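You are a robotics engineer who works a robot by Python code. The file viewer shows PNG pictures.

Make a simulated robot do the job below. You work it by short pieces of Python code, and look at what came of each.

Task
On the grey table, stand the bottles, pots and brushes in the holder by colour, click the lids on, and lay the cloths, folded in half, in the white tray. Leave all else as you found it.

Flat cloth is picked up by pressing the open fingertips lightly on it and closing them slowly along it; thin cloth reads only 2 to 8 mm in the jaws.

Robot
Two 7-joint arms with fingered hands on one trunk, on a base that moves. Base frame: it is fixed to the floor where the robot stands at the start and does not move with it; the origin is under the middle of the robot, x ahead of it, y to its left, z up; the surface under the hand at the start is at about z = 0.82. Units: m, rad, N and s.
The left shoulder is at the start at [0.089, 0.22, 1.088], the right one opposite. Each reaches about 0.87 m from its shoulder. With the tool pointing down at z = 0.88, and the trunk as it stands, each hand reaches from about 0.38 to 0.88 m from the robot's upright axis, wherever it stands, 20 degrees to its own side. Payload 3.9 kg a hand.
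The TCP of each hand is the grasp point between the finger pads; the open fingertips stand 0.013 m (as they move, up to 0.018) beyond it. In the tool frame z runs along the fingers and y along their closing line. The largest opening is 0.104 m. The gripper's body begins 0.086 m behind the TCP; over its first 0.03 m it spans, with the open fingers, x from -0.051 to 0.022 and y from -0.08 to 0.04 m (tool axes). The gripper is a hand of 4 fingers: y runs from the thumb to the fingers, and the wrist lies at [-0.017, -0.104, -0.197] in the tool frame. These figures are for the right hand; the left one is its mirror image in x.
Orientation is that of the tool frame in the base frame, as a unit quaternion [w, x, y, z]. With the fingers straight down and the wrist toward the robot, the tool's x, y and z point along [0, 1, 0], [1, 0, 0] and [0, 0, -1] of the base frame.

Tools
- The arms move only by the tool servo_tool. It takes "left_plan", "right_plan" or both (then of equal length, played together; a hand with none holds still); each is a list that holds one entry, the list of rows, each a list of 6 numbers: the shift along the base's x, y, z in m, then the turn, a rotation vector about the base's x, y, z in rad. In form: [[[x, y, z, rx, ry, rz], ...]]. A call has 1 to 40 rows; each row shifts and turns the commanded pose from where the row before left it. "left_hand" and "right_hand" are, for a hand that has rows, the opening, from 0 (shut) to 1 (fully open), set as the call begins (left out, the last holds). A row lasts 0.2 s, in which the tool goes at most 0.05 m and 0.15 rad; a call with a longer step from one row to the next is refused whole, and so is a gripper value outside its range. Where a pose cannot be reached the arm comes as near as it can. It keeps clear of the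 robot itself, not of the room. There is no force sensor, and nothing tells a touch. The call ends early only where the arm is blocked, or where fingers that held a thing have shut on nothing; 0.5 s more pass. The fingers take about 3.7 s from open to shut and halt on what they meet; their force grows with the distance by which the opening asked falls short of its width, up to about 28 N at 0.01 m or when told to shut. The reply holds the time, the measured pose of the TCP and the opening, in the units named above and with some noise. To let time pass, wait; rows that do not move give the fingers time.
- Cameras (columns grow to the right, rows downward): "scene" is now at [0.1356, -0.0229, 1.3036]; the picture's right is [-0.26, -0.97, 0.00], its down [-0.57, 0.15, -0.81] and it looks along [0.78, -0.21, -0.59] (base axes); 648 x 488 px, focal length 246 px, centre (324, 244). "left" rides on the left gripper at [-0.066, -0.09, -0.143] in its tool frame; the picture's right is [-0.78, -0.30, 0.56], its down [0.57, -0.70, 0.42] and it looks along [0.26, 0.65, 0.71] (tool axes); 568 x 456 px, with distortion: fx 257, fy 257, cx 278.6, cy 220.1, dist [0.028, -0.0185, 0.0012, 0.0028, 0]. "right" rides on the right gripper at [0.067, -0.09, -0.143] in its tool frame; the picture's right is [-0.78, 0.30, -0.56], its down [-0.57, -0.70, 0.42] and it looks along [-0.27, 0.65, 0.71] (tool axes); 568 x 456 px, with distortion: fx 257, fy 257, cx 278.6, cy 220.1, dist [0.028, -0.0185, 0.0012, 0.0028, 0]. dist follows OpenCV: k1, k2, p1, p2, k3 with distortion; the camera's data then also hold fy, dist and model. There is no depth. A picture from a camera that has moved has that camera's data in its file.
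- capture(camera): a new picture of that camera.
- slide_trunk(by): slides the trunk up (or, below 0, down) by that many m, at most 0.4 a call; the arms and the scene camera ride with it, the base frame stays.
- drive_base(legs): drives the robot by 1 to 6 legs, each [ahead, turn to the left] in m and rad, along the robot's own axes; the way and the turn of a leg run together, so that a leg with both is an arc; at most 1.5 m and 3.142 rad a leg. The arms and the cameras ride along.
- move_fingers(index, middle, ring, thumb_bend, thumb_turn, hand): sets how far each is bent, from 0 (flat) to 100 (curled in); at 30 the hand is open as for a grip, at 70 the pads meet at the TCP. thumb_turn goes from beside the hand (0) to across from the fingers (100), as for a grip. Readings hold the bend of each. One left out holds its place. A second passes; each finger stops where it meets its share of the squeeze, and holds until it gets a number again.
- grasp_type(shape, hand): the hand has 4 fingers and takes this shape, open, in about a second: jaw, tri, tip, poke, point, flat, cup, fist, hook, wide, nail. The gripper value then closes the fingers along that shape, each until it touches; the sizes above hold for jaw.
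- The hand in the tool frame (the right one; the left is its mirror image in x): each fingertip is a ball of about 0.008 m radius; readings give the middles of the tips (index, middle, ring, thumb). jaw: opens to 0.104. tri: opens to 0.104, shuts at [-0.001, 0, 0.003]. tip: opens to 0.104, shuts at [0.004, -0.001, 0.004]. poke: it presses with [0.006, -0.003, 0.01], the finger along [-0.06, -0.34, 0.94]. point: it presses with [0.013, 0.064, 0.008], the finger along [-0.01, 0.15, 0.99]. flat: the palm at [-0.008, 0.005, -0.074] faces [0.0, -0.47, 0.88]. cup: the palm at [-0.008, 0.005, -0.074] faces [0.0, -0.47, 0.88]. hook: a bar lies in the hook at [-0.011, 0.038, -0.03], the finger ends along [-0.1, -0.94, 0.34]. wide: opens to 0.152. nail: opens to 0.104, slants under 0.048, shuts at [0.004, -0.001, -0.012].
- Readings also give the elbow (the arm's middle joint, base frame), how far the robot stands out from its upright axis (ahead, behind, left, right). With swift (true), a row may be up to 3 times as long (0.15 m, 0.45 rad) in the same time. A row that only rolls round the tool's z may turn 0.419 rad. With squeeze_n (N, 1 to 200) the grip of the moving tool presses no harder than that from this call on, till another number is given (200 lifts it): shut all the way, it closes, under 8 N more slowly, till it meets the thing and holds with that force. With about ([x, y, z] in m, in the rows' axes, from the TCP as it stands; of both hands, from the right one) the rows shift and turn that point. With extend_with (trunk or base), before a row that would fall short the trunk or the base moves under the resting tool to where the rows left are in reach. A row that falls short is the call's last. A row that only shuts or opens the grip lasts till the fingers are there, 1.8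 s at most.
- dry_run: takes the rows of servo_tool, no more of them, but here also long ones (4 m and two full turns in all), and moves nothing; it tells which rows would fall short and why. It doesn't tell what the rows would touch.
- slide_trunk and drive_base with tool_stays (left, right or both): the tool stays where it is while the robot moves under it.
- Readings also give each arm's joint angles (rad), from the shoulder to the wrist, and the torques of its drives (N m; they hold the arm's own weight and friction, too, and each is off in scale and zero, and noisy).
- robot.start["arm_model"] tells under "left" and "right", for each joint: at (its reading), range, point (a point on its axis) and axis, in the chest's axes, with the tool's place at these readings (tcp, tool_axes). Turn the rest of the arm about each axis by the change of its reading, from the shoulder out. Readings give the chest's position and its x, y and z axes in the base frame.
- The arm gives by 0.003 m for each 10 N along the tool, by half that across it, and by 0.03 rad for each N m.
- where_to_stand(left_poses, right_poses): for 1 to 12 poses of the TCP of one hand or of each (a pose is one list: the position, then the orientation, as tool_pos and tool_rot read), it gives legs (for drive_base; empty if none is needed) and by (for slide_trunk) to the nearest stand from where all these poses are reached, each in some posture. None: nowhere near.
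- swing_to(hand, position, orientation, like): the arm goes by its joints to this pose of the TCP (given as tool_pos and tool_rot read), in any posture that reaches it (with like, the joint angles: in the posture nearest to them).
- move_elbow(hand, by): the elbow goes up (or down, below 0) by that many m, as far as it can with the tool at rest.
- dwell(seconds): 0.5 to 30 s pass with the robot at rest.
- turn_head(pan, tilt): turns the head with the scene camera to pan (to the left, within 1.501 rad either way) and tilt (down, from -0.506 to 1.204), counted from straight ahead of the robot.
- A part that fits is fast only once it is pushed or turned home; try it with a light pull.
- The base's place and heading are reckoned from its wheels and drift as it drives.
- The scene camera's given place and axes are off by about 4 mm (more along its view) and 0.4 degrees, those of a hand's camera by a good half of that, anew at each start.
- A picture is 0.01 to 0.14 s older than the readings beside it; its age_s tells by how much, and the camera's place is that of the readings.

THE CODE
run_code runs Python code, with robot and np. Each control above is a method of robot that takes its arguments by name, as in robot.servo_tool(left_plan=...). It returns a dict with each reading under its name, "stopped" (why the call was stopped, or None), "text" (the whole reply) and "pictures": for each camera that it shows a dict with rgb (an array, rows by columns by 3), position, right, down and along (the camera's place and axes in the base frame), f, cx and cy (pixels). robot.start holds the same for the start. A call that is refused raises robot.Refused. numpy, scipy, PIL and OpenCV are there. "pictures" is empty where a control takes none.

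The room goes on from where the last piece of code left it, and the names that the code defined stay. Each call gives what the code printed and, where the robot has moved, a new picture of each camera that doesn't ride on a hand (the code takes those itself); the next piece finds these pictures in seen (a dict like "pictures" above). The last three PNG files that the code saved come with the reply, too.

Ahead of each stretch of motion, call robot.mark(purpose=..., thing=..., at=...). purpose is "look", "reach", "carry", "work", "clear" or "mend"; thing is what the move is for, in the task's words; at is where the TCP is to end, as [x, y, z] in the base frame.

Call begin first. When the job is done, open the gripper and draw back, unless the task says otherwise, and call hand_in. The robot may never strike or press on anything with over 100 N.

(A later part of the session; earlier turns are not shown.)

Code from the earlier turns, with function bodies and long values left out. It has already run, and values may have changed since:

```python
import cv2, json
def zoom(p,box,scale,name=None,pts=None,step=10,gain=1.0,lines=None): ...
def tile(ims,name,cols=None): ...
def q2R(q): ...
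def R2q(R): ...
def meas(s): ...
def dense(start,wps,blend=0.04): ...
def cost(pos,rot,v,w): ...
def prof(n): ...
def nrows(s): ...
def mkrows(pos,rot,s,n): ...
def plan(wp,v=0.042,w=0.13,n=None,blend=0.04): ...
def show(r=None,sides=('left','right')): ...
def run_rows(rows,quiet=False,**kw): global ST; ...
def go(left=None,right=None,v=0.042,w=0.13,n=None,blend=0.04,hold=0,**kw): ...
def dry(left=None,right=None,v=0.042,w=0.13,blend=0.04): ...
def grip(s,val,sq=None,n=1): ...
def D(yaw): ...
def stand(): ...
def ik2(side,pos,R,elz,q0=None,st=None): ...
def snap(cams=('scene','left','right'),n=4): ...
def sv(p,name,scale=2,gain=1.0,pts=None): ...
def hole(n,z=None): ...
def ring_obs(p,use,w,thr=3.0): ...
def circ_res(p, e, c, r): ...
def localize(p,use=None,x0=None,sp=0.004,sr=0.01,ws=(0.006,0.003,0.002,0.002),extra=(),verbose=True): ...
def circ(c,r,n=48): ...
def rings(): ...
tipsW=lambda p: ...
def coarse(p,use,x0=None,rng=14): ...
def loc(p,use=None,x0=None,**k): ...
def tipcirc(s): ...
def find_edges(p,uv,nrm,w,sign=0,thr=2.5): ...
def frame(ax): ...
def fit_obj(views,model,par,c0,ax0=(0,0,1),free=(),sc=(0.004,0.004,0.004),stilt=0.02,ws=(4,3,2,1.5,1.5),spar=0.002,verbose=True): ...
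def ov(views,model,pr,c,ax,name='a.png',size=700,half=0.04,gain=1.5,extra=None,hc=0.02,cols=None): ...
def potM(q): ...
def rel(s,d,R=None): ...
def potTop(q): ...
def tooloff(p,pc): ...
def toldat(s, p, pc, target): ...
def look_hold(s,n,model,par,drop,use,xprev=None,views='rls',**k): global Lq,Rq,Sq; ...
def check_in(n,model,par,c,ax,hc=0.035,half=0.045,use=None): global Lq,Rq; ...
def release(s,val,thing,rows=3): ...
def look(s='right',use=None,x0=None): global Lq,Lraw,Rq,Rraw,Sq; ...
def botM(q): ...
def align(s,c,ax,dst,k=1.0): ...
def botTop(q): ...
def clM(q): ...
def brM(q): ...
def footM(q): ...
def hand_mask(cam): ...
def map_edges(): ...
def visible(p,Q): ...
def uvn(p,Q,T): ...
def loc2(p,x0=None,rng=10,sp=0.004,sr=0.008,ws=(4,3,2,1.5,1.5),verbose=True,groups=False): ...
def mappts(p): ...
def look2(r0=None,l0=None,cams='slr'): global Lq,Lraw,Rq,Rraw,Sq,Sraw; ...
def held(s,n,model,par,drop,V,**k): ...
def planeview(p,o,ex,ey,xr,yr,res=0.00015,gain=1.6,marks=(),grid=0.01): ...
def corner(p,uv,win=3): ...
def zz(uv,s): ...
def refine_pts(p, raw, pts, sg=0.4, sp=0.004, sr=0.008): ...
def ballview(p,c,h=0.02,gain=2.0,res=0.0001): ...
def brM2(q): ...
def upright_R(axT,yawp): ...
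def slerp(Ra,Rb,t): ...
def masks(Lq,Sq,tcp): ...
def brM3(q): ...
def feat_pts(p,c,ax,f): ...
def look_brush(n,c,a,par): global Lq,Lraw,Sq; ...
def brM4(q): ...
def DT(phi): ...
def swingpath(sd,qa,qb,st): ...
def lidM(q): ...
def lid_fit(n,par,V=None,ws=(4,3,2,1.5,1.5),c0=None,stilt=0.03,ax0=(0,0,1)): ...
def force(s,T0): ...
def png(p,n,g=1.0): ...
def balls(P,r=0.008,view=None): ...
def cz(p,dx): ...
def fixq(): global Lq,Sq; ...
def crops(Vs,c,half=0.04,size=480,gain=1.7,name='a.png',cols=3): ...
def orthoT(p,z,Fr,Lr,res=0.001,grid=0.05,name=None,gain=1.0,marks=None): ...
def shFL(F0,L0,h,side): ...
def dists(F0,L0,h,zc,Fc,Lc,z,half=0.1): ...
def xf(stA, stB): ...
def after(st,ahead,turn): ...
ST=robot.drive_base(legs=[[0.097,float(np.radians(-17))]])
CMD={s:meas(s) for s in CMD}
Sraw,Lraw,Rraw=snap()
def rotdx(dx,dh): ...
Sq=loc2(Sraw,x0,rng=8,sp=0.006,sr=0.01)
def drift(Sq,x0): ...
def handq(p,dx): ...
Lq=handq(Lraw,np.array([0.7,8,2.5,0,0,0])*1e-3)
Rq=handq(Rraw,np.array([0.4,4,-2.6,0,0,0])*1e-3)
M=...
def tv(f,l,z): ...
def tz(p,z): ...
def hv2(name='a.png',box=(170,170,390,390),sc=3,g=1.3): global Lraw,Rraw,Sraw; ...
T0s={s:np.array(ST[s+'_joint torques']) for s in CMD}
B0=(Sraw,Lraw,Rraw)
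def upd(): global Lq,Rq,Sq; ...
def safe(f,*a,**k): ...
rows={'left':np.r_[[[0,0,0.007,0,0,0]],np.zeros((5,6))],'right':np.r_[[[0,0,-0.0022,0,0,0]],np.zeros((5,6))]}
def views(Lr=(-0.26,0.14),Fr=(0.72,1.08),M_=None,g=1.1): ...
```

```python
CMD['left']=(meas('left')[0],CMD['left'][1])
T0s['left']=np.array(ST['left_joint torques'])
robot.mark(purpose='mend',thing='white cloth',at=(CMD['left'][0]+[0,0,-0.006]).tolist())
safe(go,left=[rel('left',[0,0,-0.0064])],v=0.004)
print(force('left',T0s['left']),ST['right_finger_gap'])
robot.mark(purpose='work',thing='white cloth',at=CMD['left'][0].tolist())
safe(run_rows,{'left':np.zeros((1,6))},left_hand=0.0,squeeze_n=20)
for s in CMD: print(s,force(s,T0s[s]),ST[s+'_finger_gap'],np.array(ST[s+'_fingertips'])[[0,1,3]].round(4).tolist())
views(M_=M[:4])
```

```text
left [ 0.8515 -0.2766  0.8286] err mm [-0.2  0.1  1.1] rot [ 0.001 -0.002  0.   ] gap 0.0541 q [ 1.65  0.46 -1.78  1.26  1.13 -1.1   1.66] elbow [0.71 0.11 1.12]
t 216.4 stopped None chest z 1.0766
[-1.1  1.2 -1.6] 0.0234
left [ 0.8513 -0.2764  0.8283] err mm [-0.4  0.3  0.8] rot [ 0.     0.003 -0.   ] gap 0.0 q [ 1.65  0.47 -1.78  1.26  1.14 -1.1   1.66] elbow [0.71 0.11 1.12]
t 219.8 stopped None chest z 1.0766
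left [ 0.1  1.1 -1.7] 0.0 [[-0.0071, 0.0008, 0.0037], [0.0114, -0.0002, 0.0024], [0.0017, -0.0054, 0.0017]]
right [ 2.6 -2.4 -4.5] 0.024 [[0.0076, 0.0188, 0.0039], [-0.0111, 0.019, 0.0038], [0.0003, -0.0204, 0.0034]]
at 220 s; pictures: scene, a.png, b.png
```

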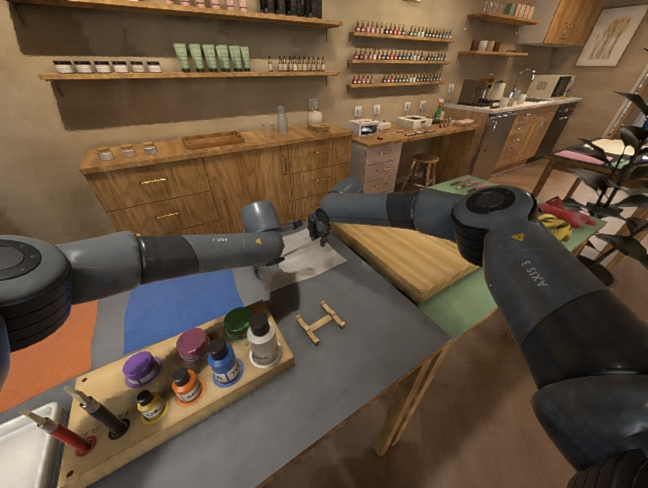

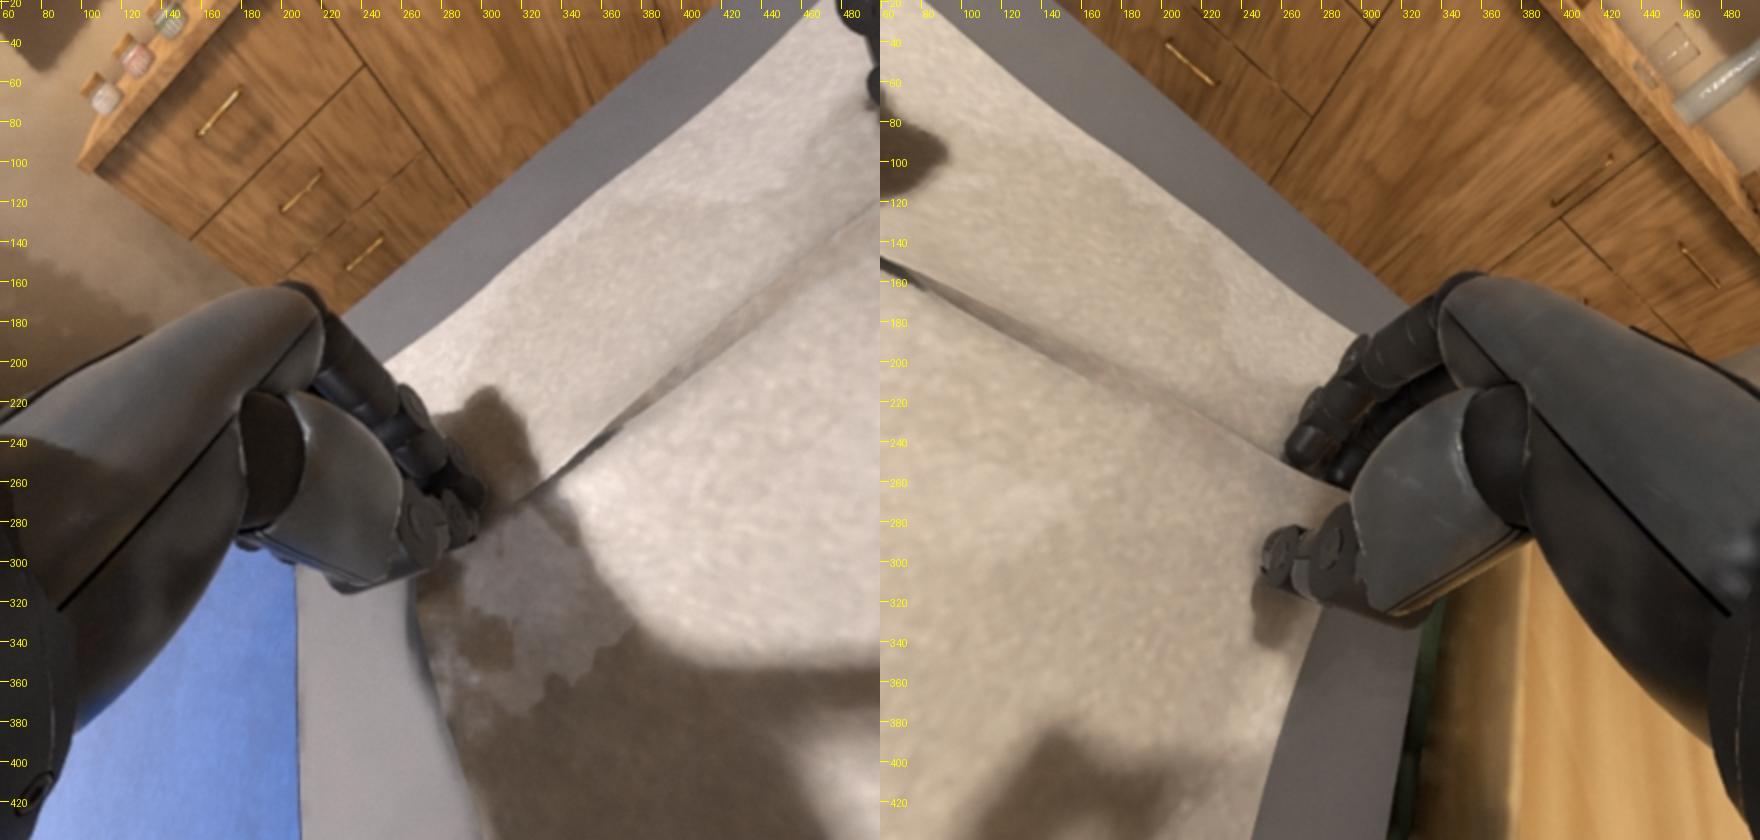

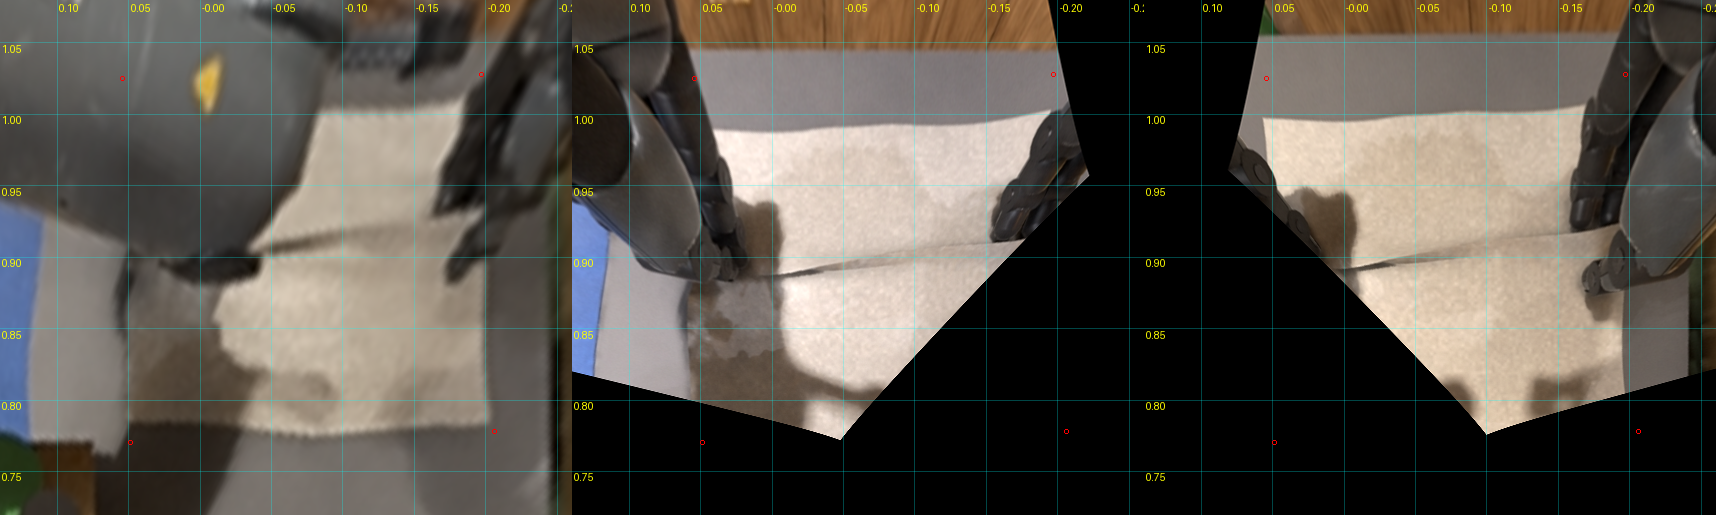

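```python
tile([zoom(Sraw,(235,215,355,300),7,gain=1.5,step=10),zoom(Rraw,(0,40,150,200),5,gain=1.6,step=20)],'a.png')
tile([zoom(Lraw,(240,220,350,340),7,gain=2.4,step=20),zoom(Lraw,(440,20,568,160),6,gain=1.5,step=20)],'b.png')
```

```text
at 220 s; pictures: a.png, b.png
```

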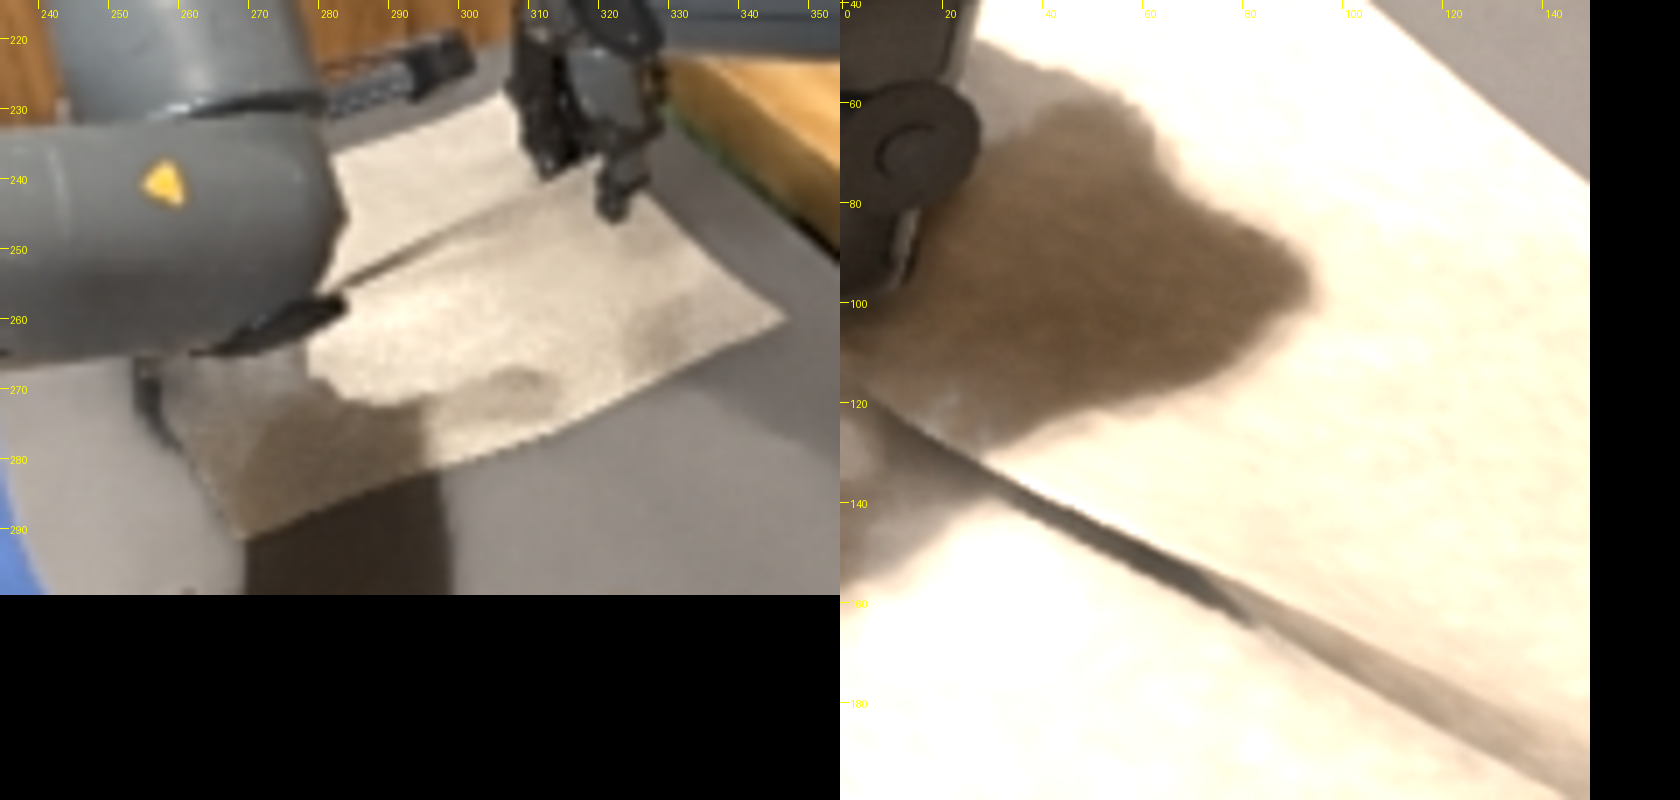

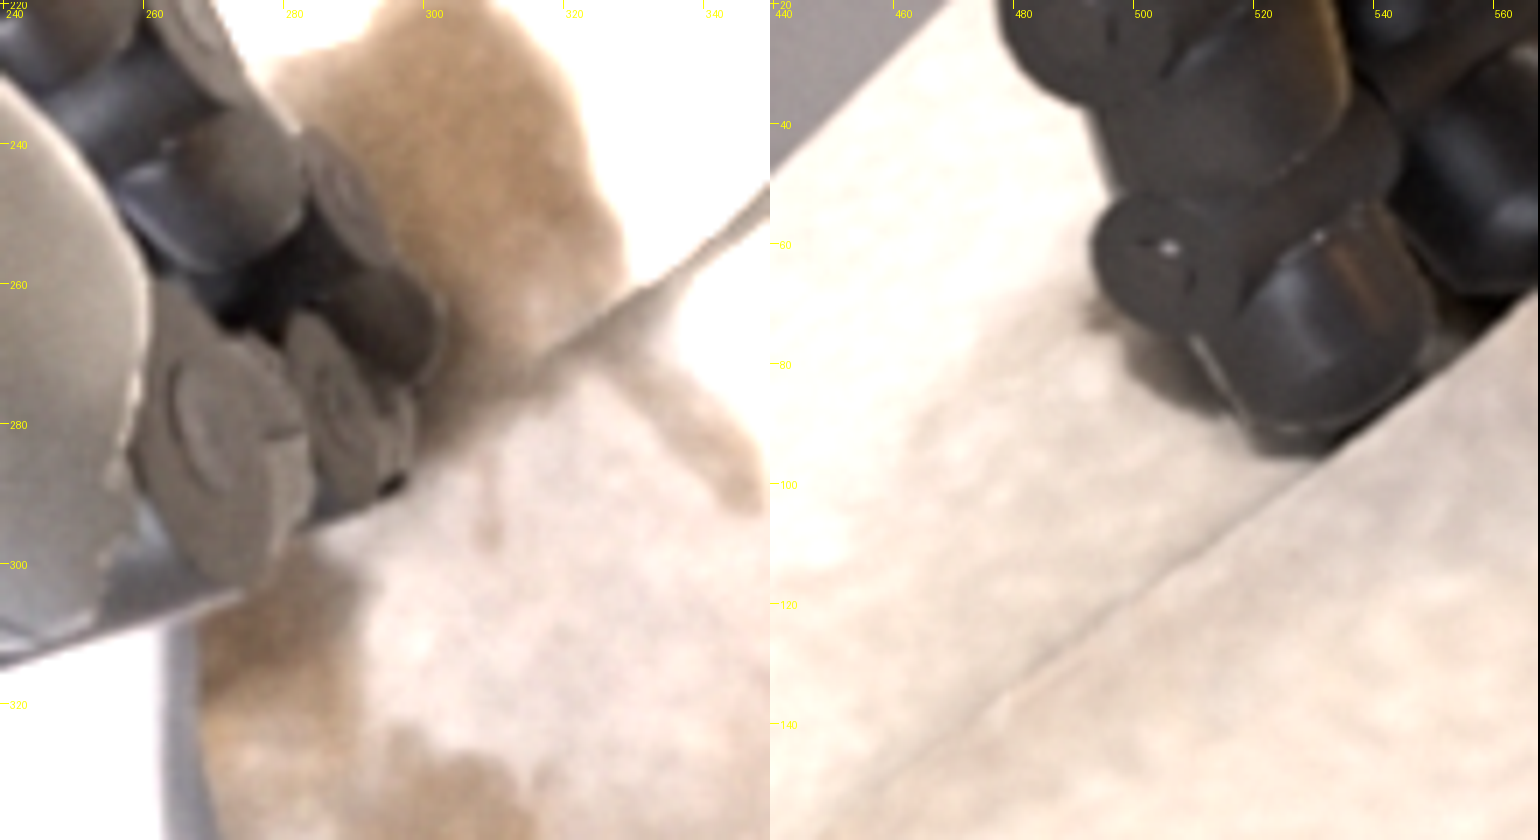

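```python
robot.mark(purpose='work',thing='white cloth',at=(CMD['right'][0]+[0,0,0.002]).tolist())
safe(run_rows,{'right':np.r_[[[0,0,0.001,0,0,0]],[[0,0,0.001,0,0,0]],np.zeros((5,6))]},right_hand=0.015,squeeze_n=20)
for s in CMD: print(s,force(s,T0s[s]),ST[s+'_finger_gap'],np.array(ST[s+'_fingertips'])[[0,1,3]].round(4).tolist())
views(M_=M[:4])
tile([zoom(Sraw,(235,215,355,300),7,gain=1.5,step=10),zoom(Rraw,(220,220,330,340),6,gain=1.5,step=20)],'c.png')
```

```text
right [ 0.7911 -0.4626  0.8349] err mm [ 1.9 -1.  -0.4] rot [0. 0. 0.] gap 0.024 q [ 1.56  0.79 -1.76  1.1   1.68 -0.61  0.37] elbow [ 0.37 -0.32  1.12]
t 221.3 stopped None chest z 1.0766
left [ 0.3  0.9 -2.6] 0.0 [[-0.0071, 0.0008, 0.0037], [0.0114, -0.0002, 0.0024], [0.0017, -0.0054, 0.0017]]
right [ 0.4 -1.5 -1.8] 0.024 [[0.0076, 0.0188, 0.0039], [-0.0111, 0.019, 0.0038], [0.0003, -0.0204, 0.0034]]
at 221 s; pictures: scene, a.png, b.png, c.png
```

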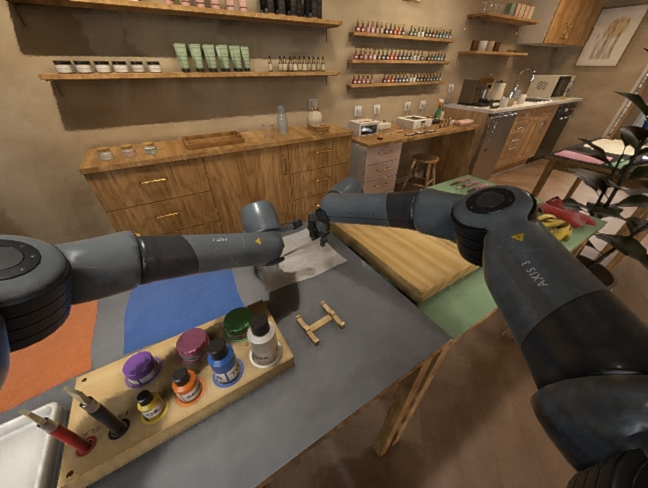

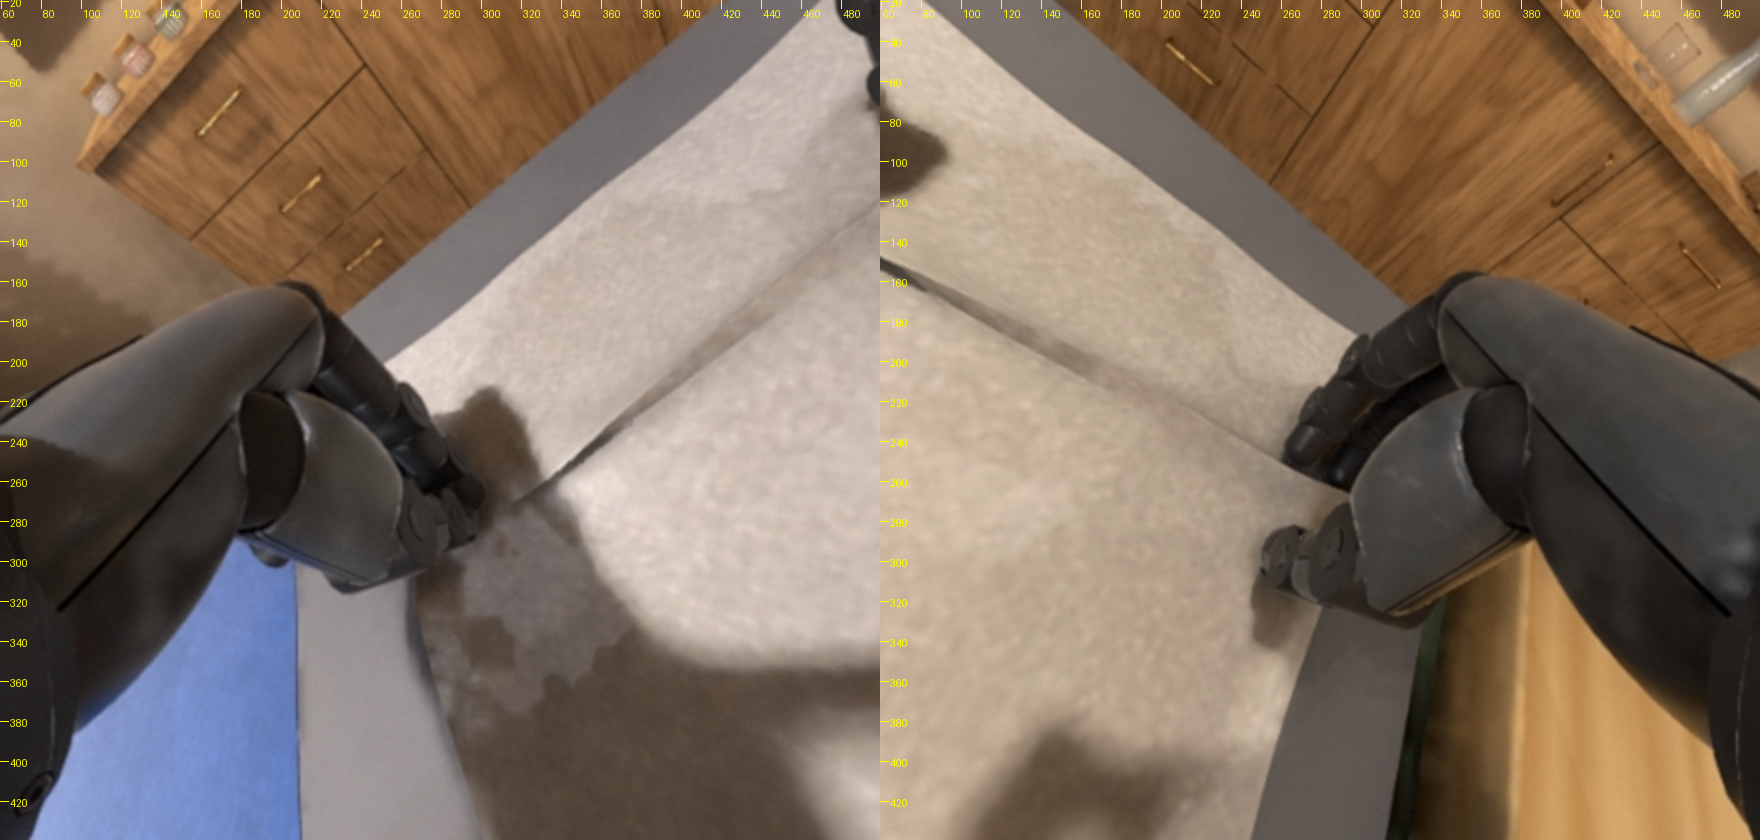

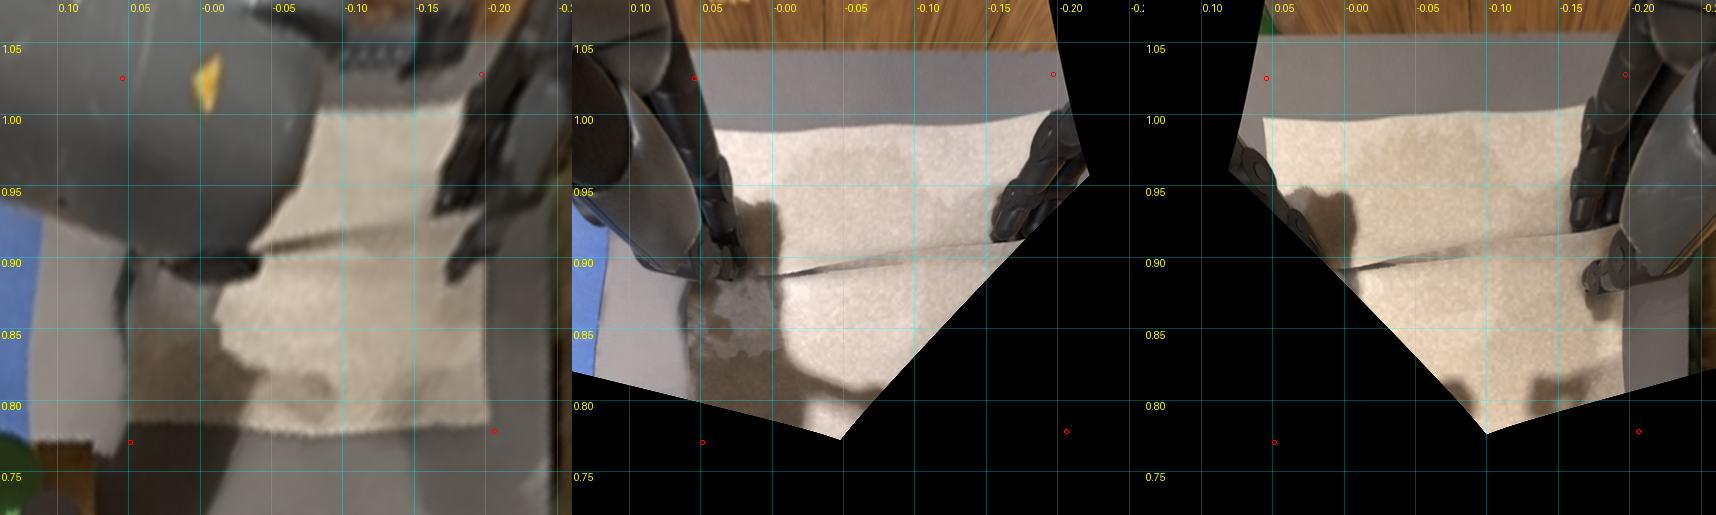

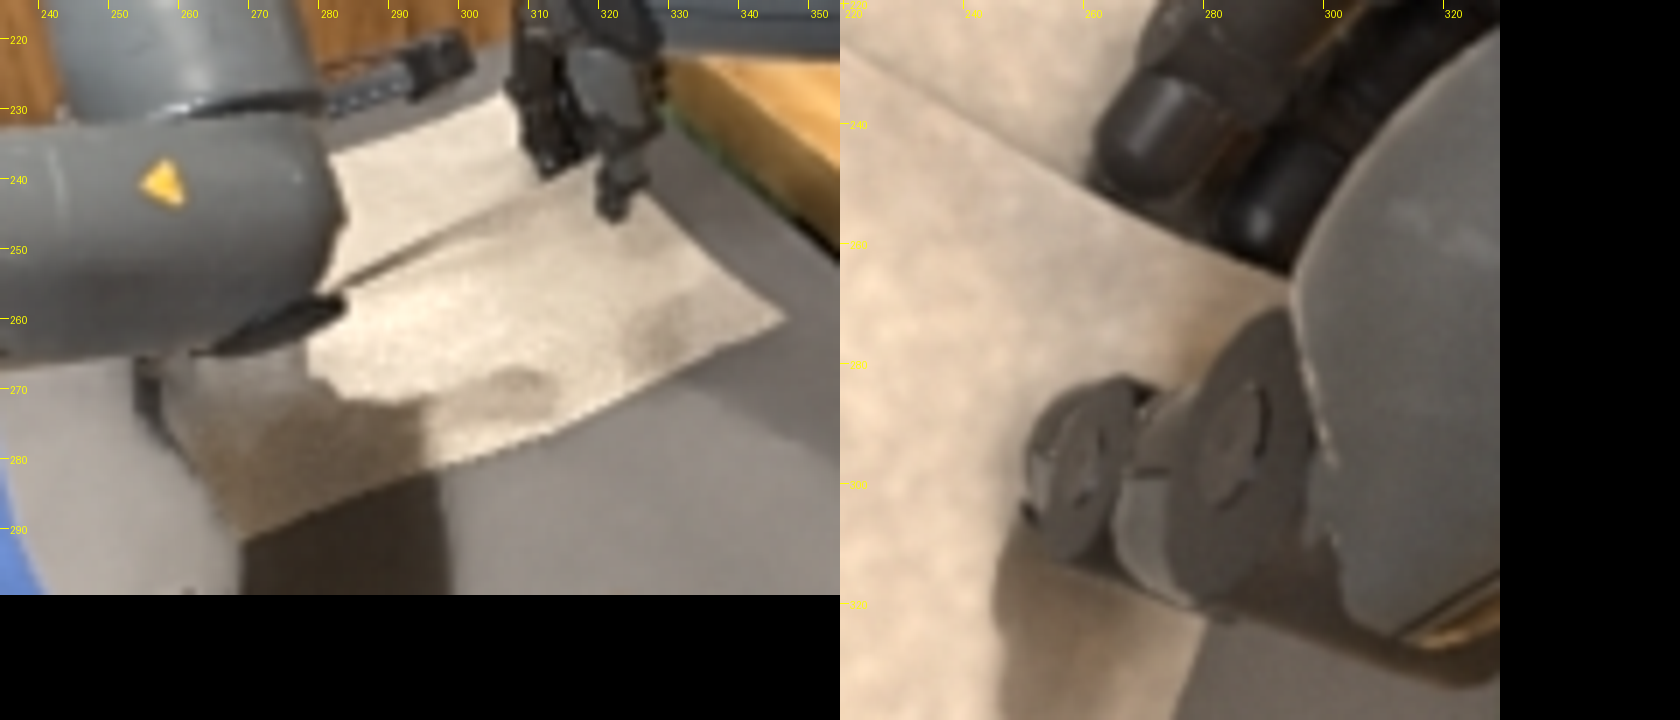

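```python
robot.mark(purpose='work',thing='white cloth',at=(CMD['right'][0]+[0,0,0.02]).tolist())
safe(run_rows,{s:np.tile([0,0,0.004,0,0,0],(5,1)) for s in CMD})
for s in CMD: print(s,force(s,T0s[s]),ST[s+'_finger_gap'],np.array(ST[s+'_fingertips'])[[0,1,3]].round(4).tolist())
views(M_=M[:4])
tile([zoom(Sraw,(235,205,355,300),7,gain=1.5,step=10),zoom(Rraw,(220,220,330,340),6,gain=1.5,step=20)],'c.png')
```

```text
left [ 0.8519 -0.2774  0.8474] err mm [ 0.2 -0.7 -0.1] rot [0.002 0.001 0.   ] gap 0.0 q [ 1.67  0.48 -1.75  1.27  1.16 -1.13  1.64] elbow [0.72 0.11 1.13]
right [ 0.7909 -0.4628  0.8536] err mm [ 1.7 -1.2 -1.7] rot [0. 0. 0.] gap 0.024 q [ 1.58  0.81 -1.74  1.11  1.69 -0.64  0.37] elbow [ 0.36 -0.32  1.13]
t 222.8 stopped None chest z 1.0768
left [ 0.5 -0.5  0.4] 0.0 [[-0.0072, 0.003, 0.0046], [0.0113, 0.0014, 0.002], [0.0013, -0.0047, 0.0022]]
right [ 3.6 -2.3  0.3] 0.024 [[0.0076, 0.0188, 0.0039], [-0.0107, 0.0198, 0.004], [-0.0001, -0.0211, 0.0027]]
at 227 s; pictures: scene, a.png, b.png, c.png
```

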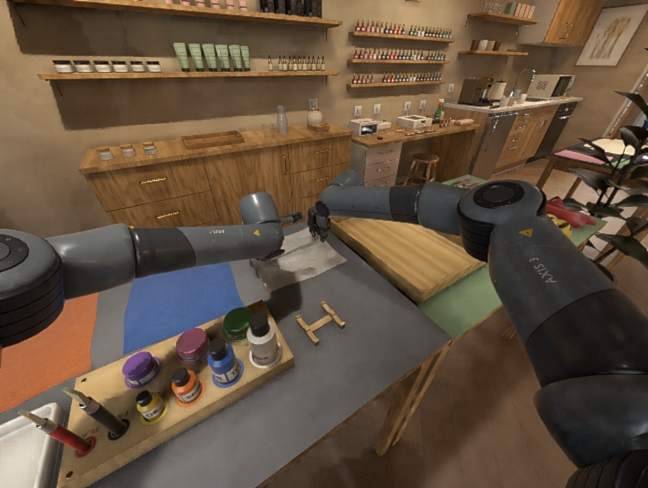

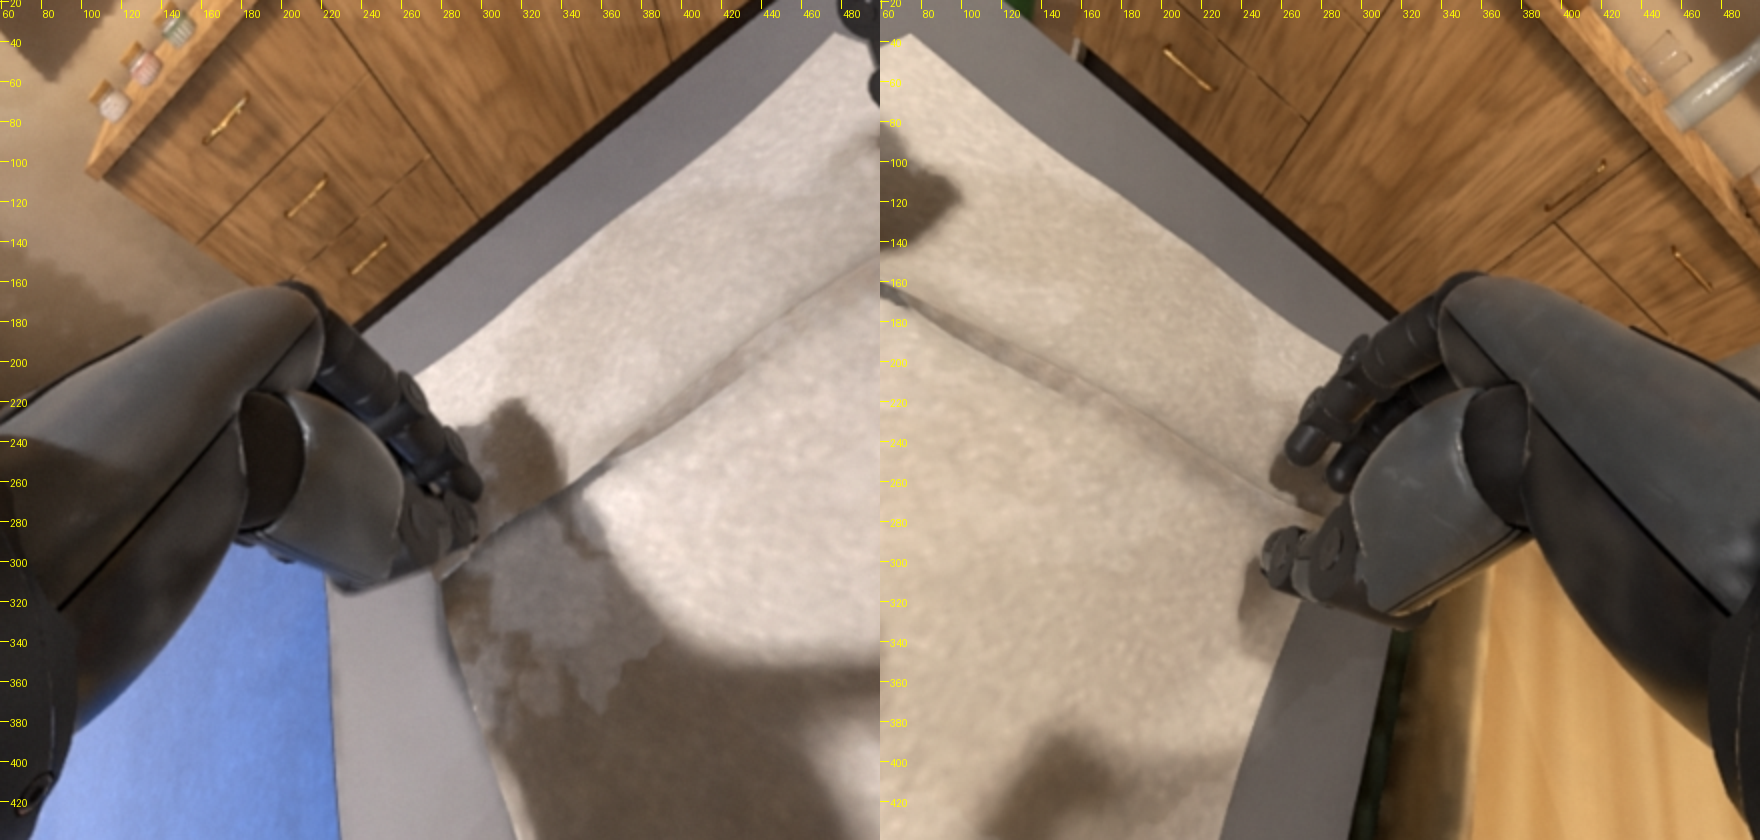

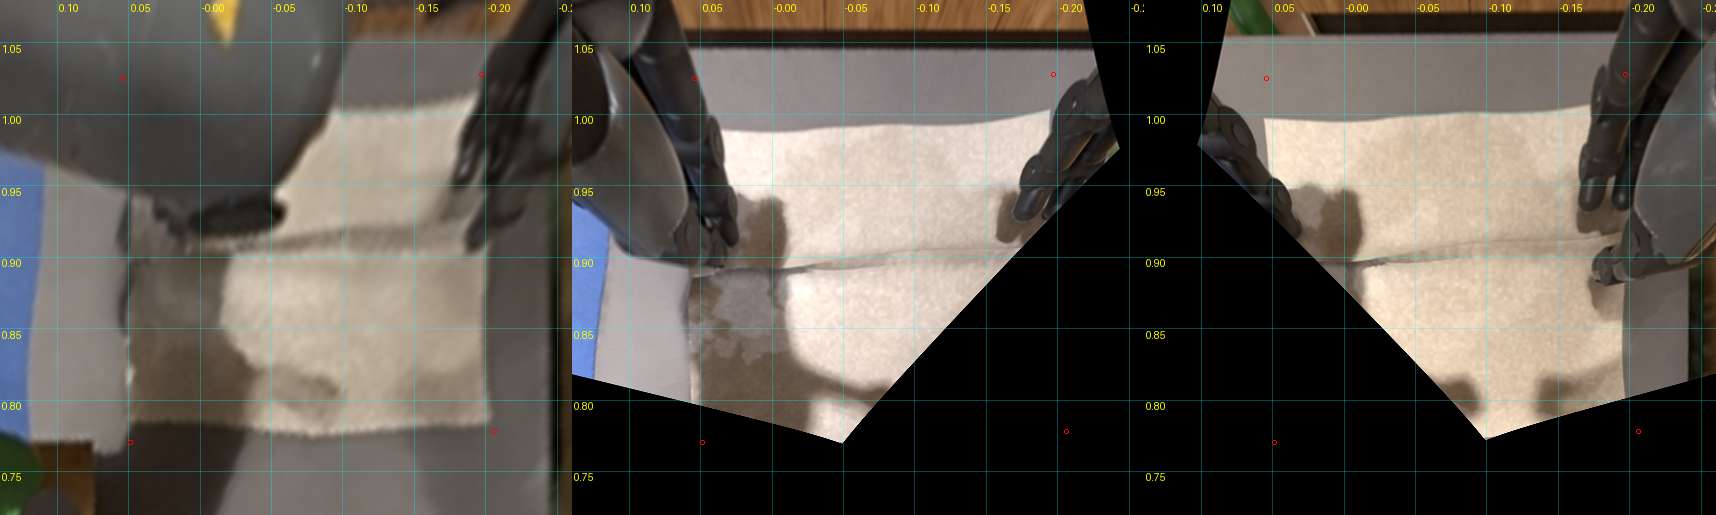

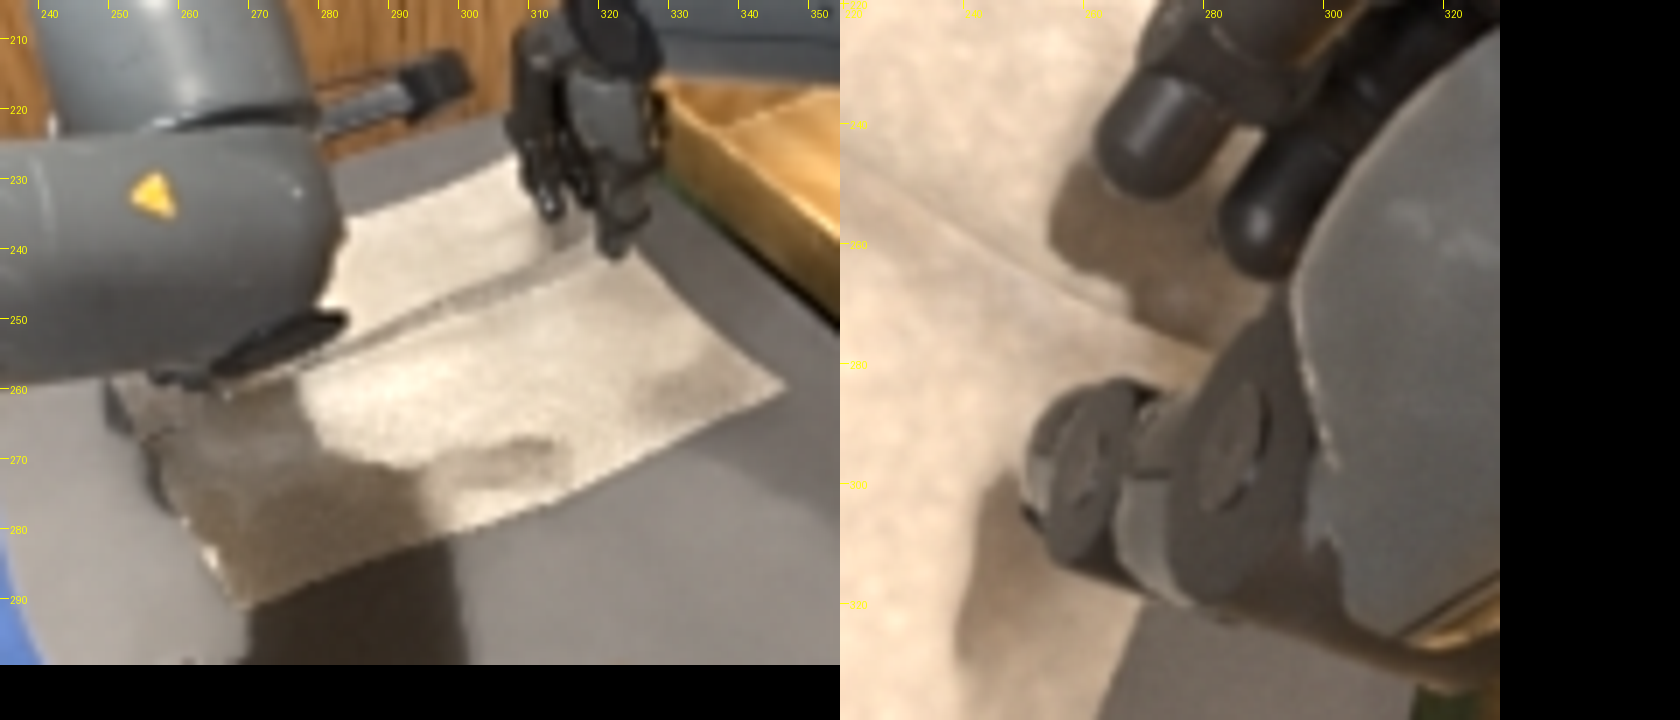

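```python
Sraw,Lraw,Rraw=snap(n=8); upd()
tile([zoom(Lraw,(250,230,400,380),6,gain=1.8,step=10),zoom(Sraw,(240,230,340,300),9,gain=1.5,step=10)],'a.png')
def enh(p,box,sc):
    im=np.asarray(p['rgb'],np.float32).mean(2); lg=np.log(im+5); hp=cv2.GaussianBlur(lg,(0,0),1.2)-cv2.GaussianBlur(lg,(0,0),10)
    o=np.clip(128+hp*900,0,255).astype(np.uint8); q=dict(p); q['rgb']=np.stack([o]*3,-1); return zoom(q,box,sc,step=20)
tile([enh(Lraw,(200,0,568,456),2),enh(Rraw,(0,0,368,456),2)],'b.png')
print(ST['right_finger_gap'],ST['right_bend'],ST['left_bend'])
```

```text
0.024 [62.0, 61.0, 95.0, 61.0, 100.0] [71.0, 72.0, 100.0, 72.0, 100.0]
at 237 s; pictures: a.png, b.png
```

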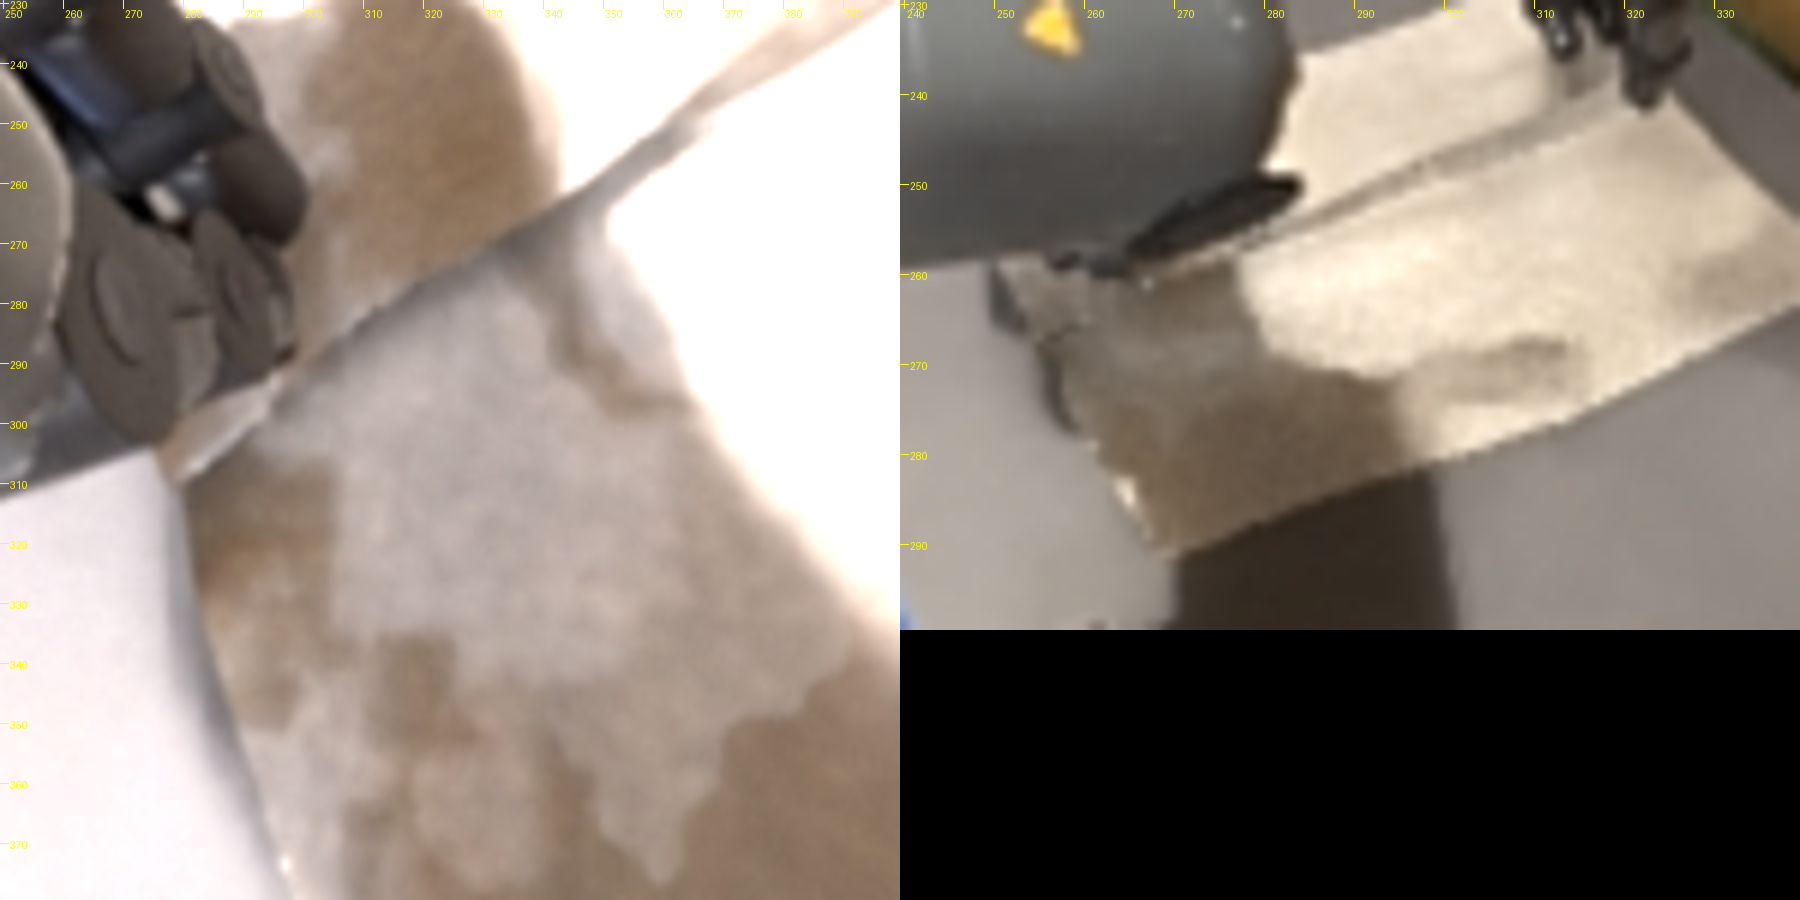

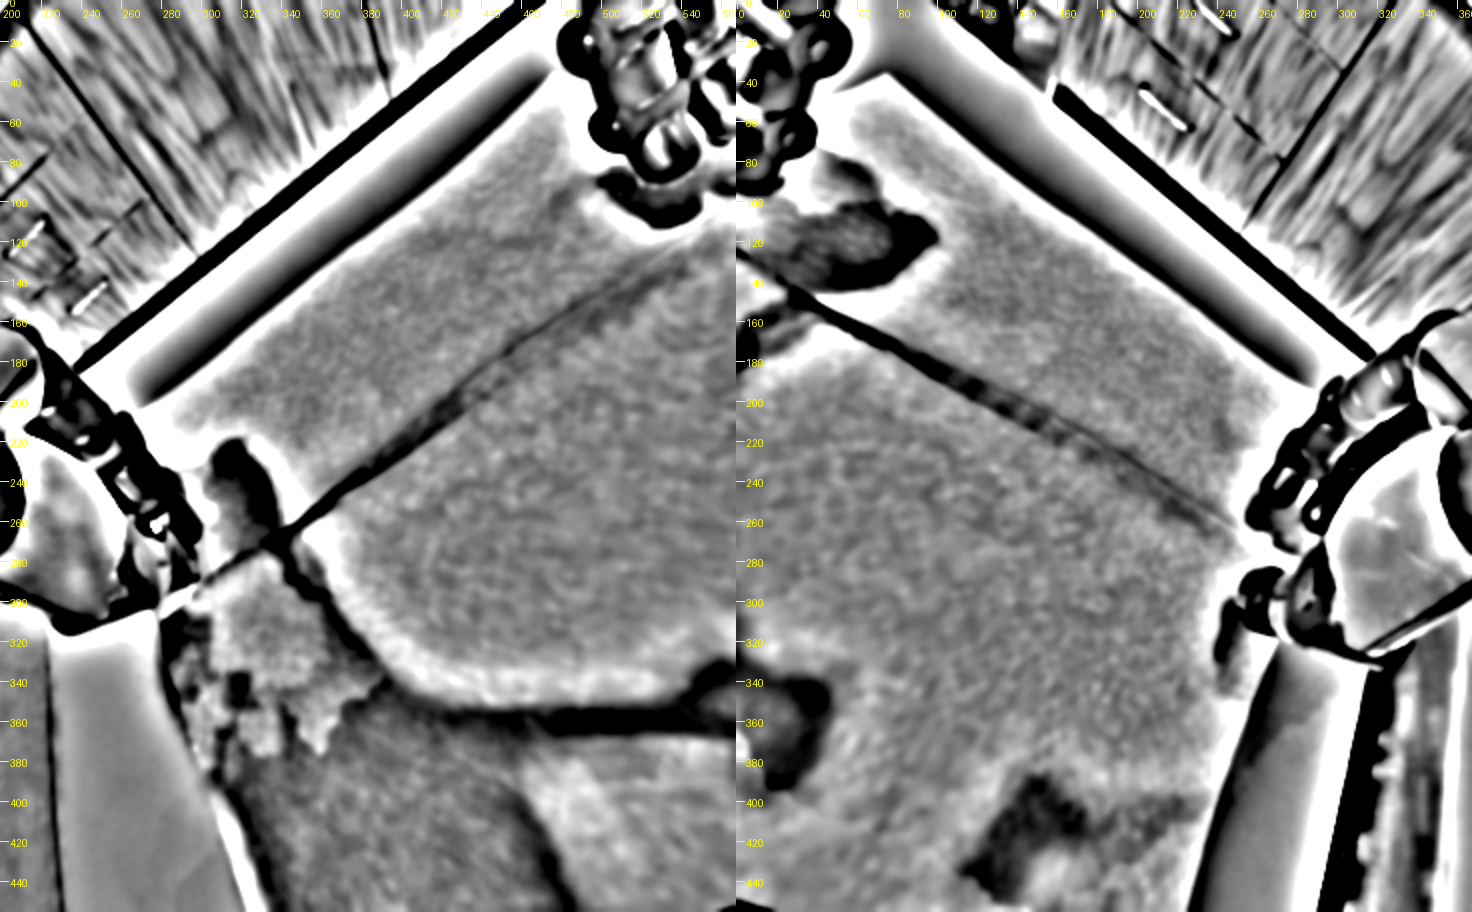

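```python
tl=tz(CMD['left'][0]+tv(-0.007,0,0),0.8275); tr=tz(CMD['right'][0]+tv(-0.007,0,0),0.8335)
robot.mark(purpose='mend',thing='white cloth',at=tr.tolist())
rows={}
for s,t in (('left',tl),('right',tr)):
    d=t-CMD[s][0]; r=np.zeros((10,6)); r[:4,:2]=d[:2]/4; r[5:,2]=d[2]*np.array([0.3,0.3,0.2,0.12,0.08]); rows[s]=r
safe(run_rows,rows,left_hand=0.38,right_hand=0.38,squeeze_n=200)
for s in CMD: print(s,force(s,T0s[s]),ST[s+'_finger_gap'],np.array(ST[s+'_fingertips'])[[0,1,3]].round(4).tolist())
views(M_=M[:4])
```

```text
left [ 0.845  -0.2743  0.829 ] err mm [-0.1  0.1  1.5] rot [ 0.     0.003 -0.   ] gap 0.0384 q [ 1.66  0.48 -1.79  1.29  1.13 -1.1   1.69] elbow [0.72 0.11 1.12]
right [ 0.7842 -0.4593  0.8346] err mm [ 1.6 -0.   1.1] rot [0. 0. 0.] gap 0.0397 q [ 1.56  0.83 -1.76  1.16  1.64 -0.6   0.42] elbow [ 0.36 -0.33  1.12]
t 240.2 stopped None chest z 1.0776
left [ 1.2 -2.  -5.3] 0.0384 [[-0.0085, 0.027, 0.0044], [0.0109, 0.0283, 0.0043], [0.0, -0.0288, 0.0026]]
right [ 3.5 -2.2 -3.8] 0.0397 [[0.0085, 0.028, 0.0042], [-0.0113, 0.0269, 0.0034], [0.0003, -0.0279, 0.0029]]
at 240 s; pictures: scene, a.png, b.png
```

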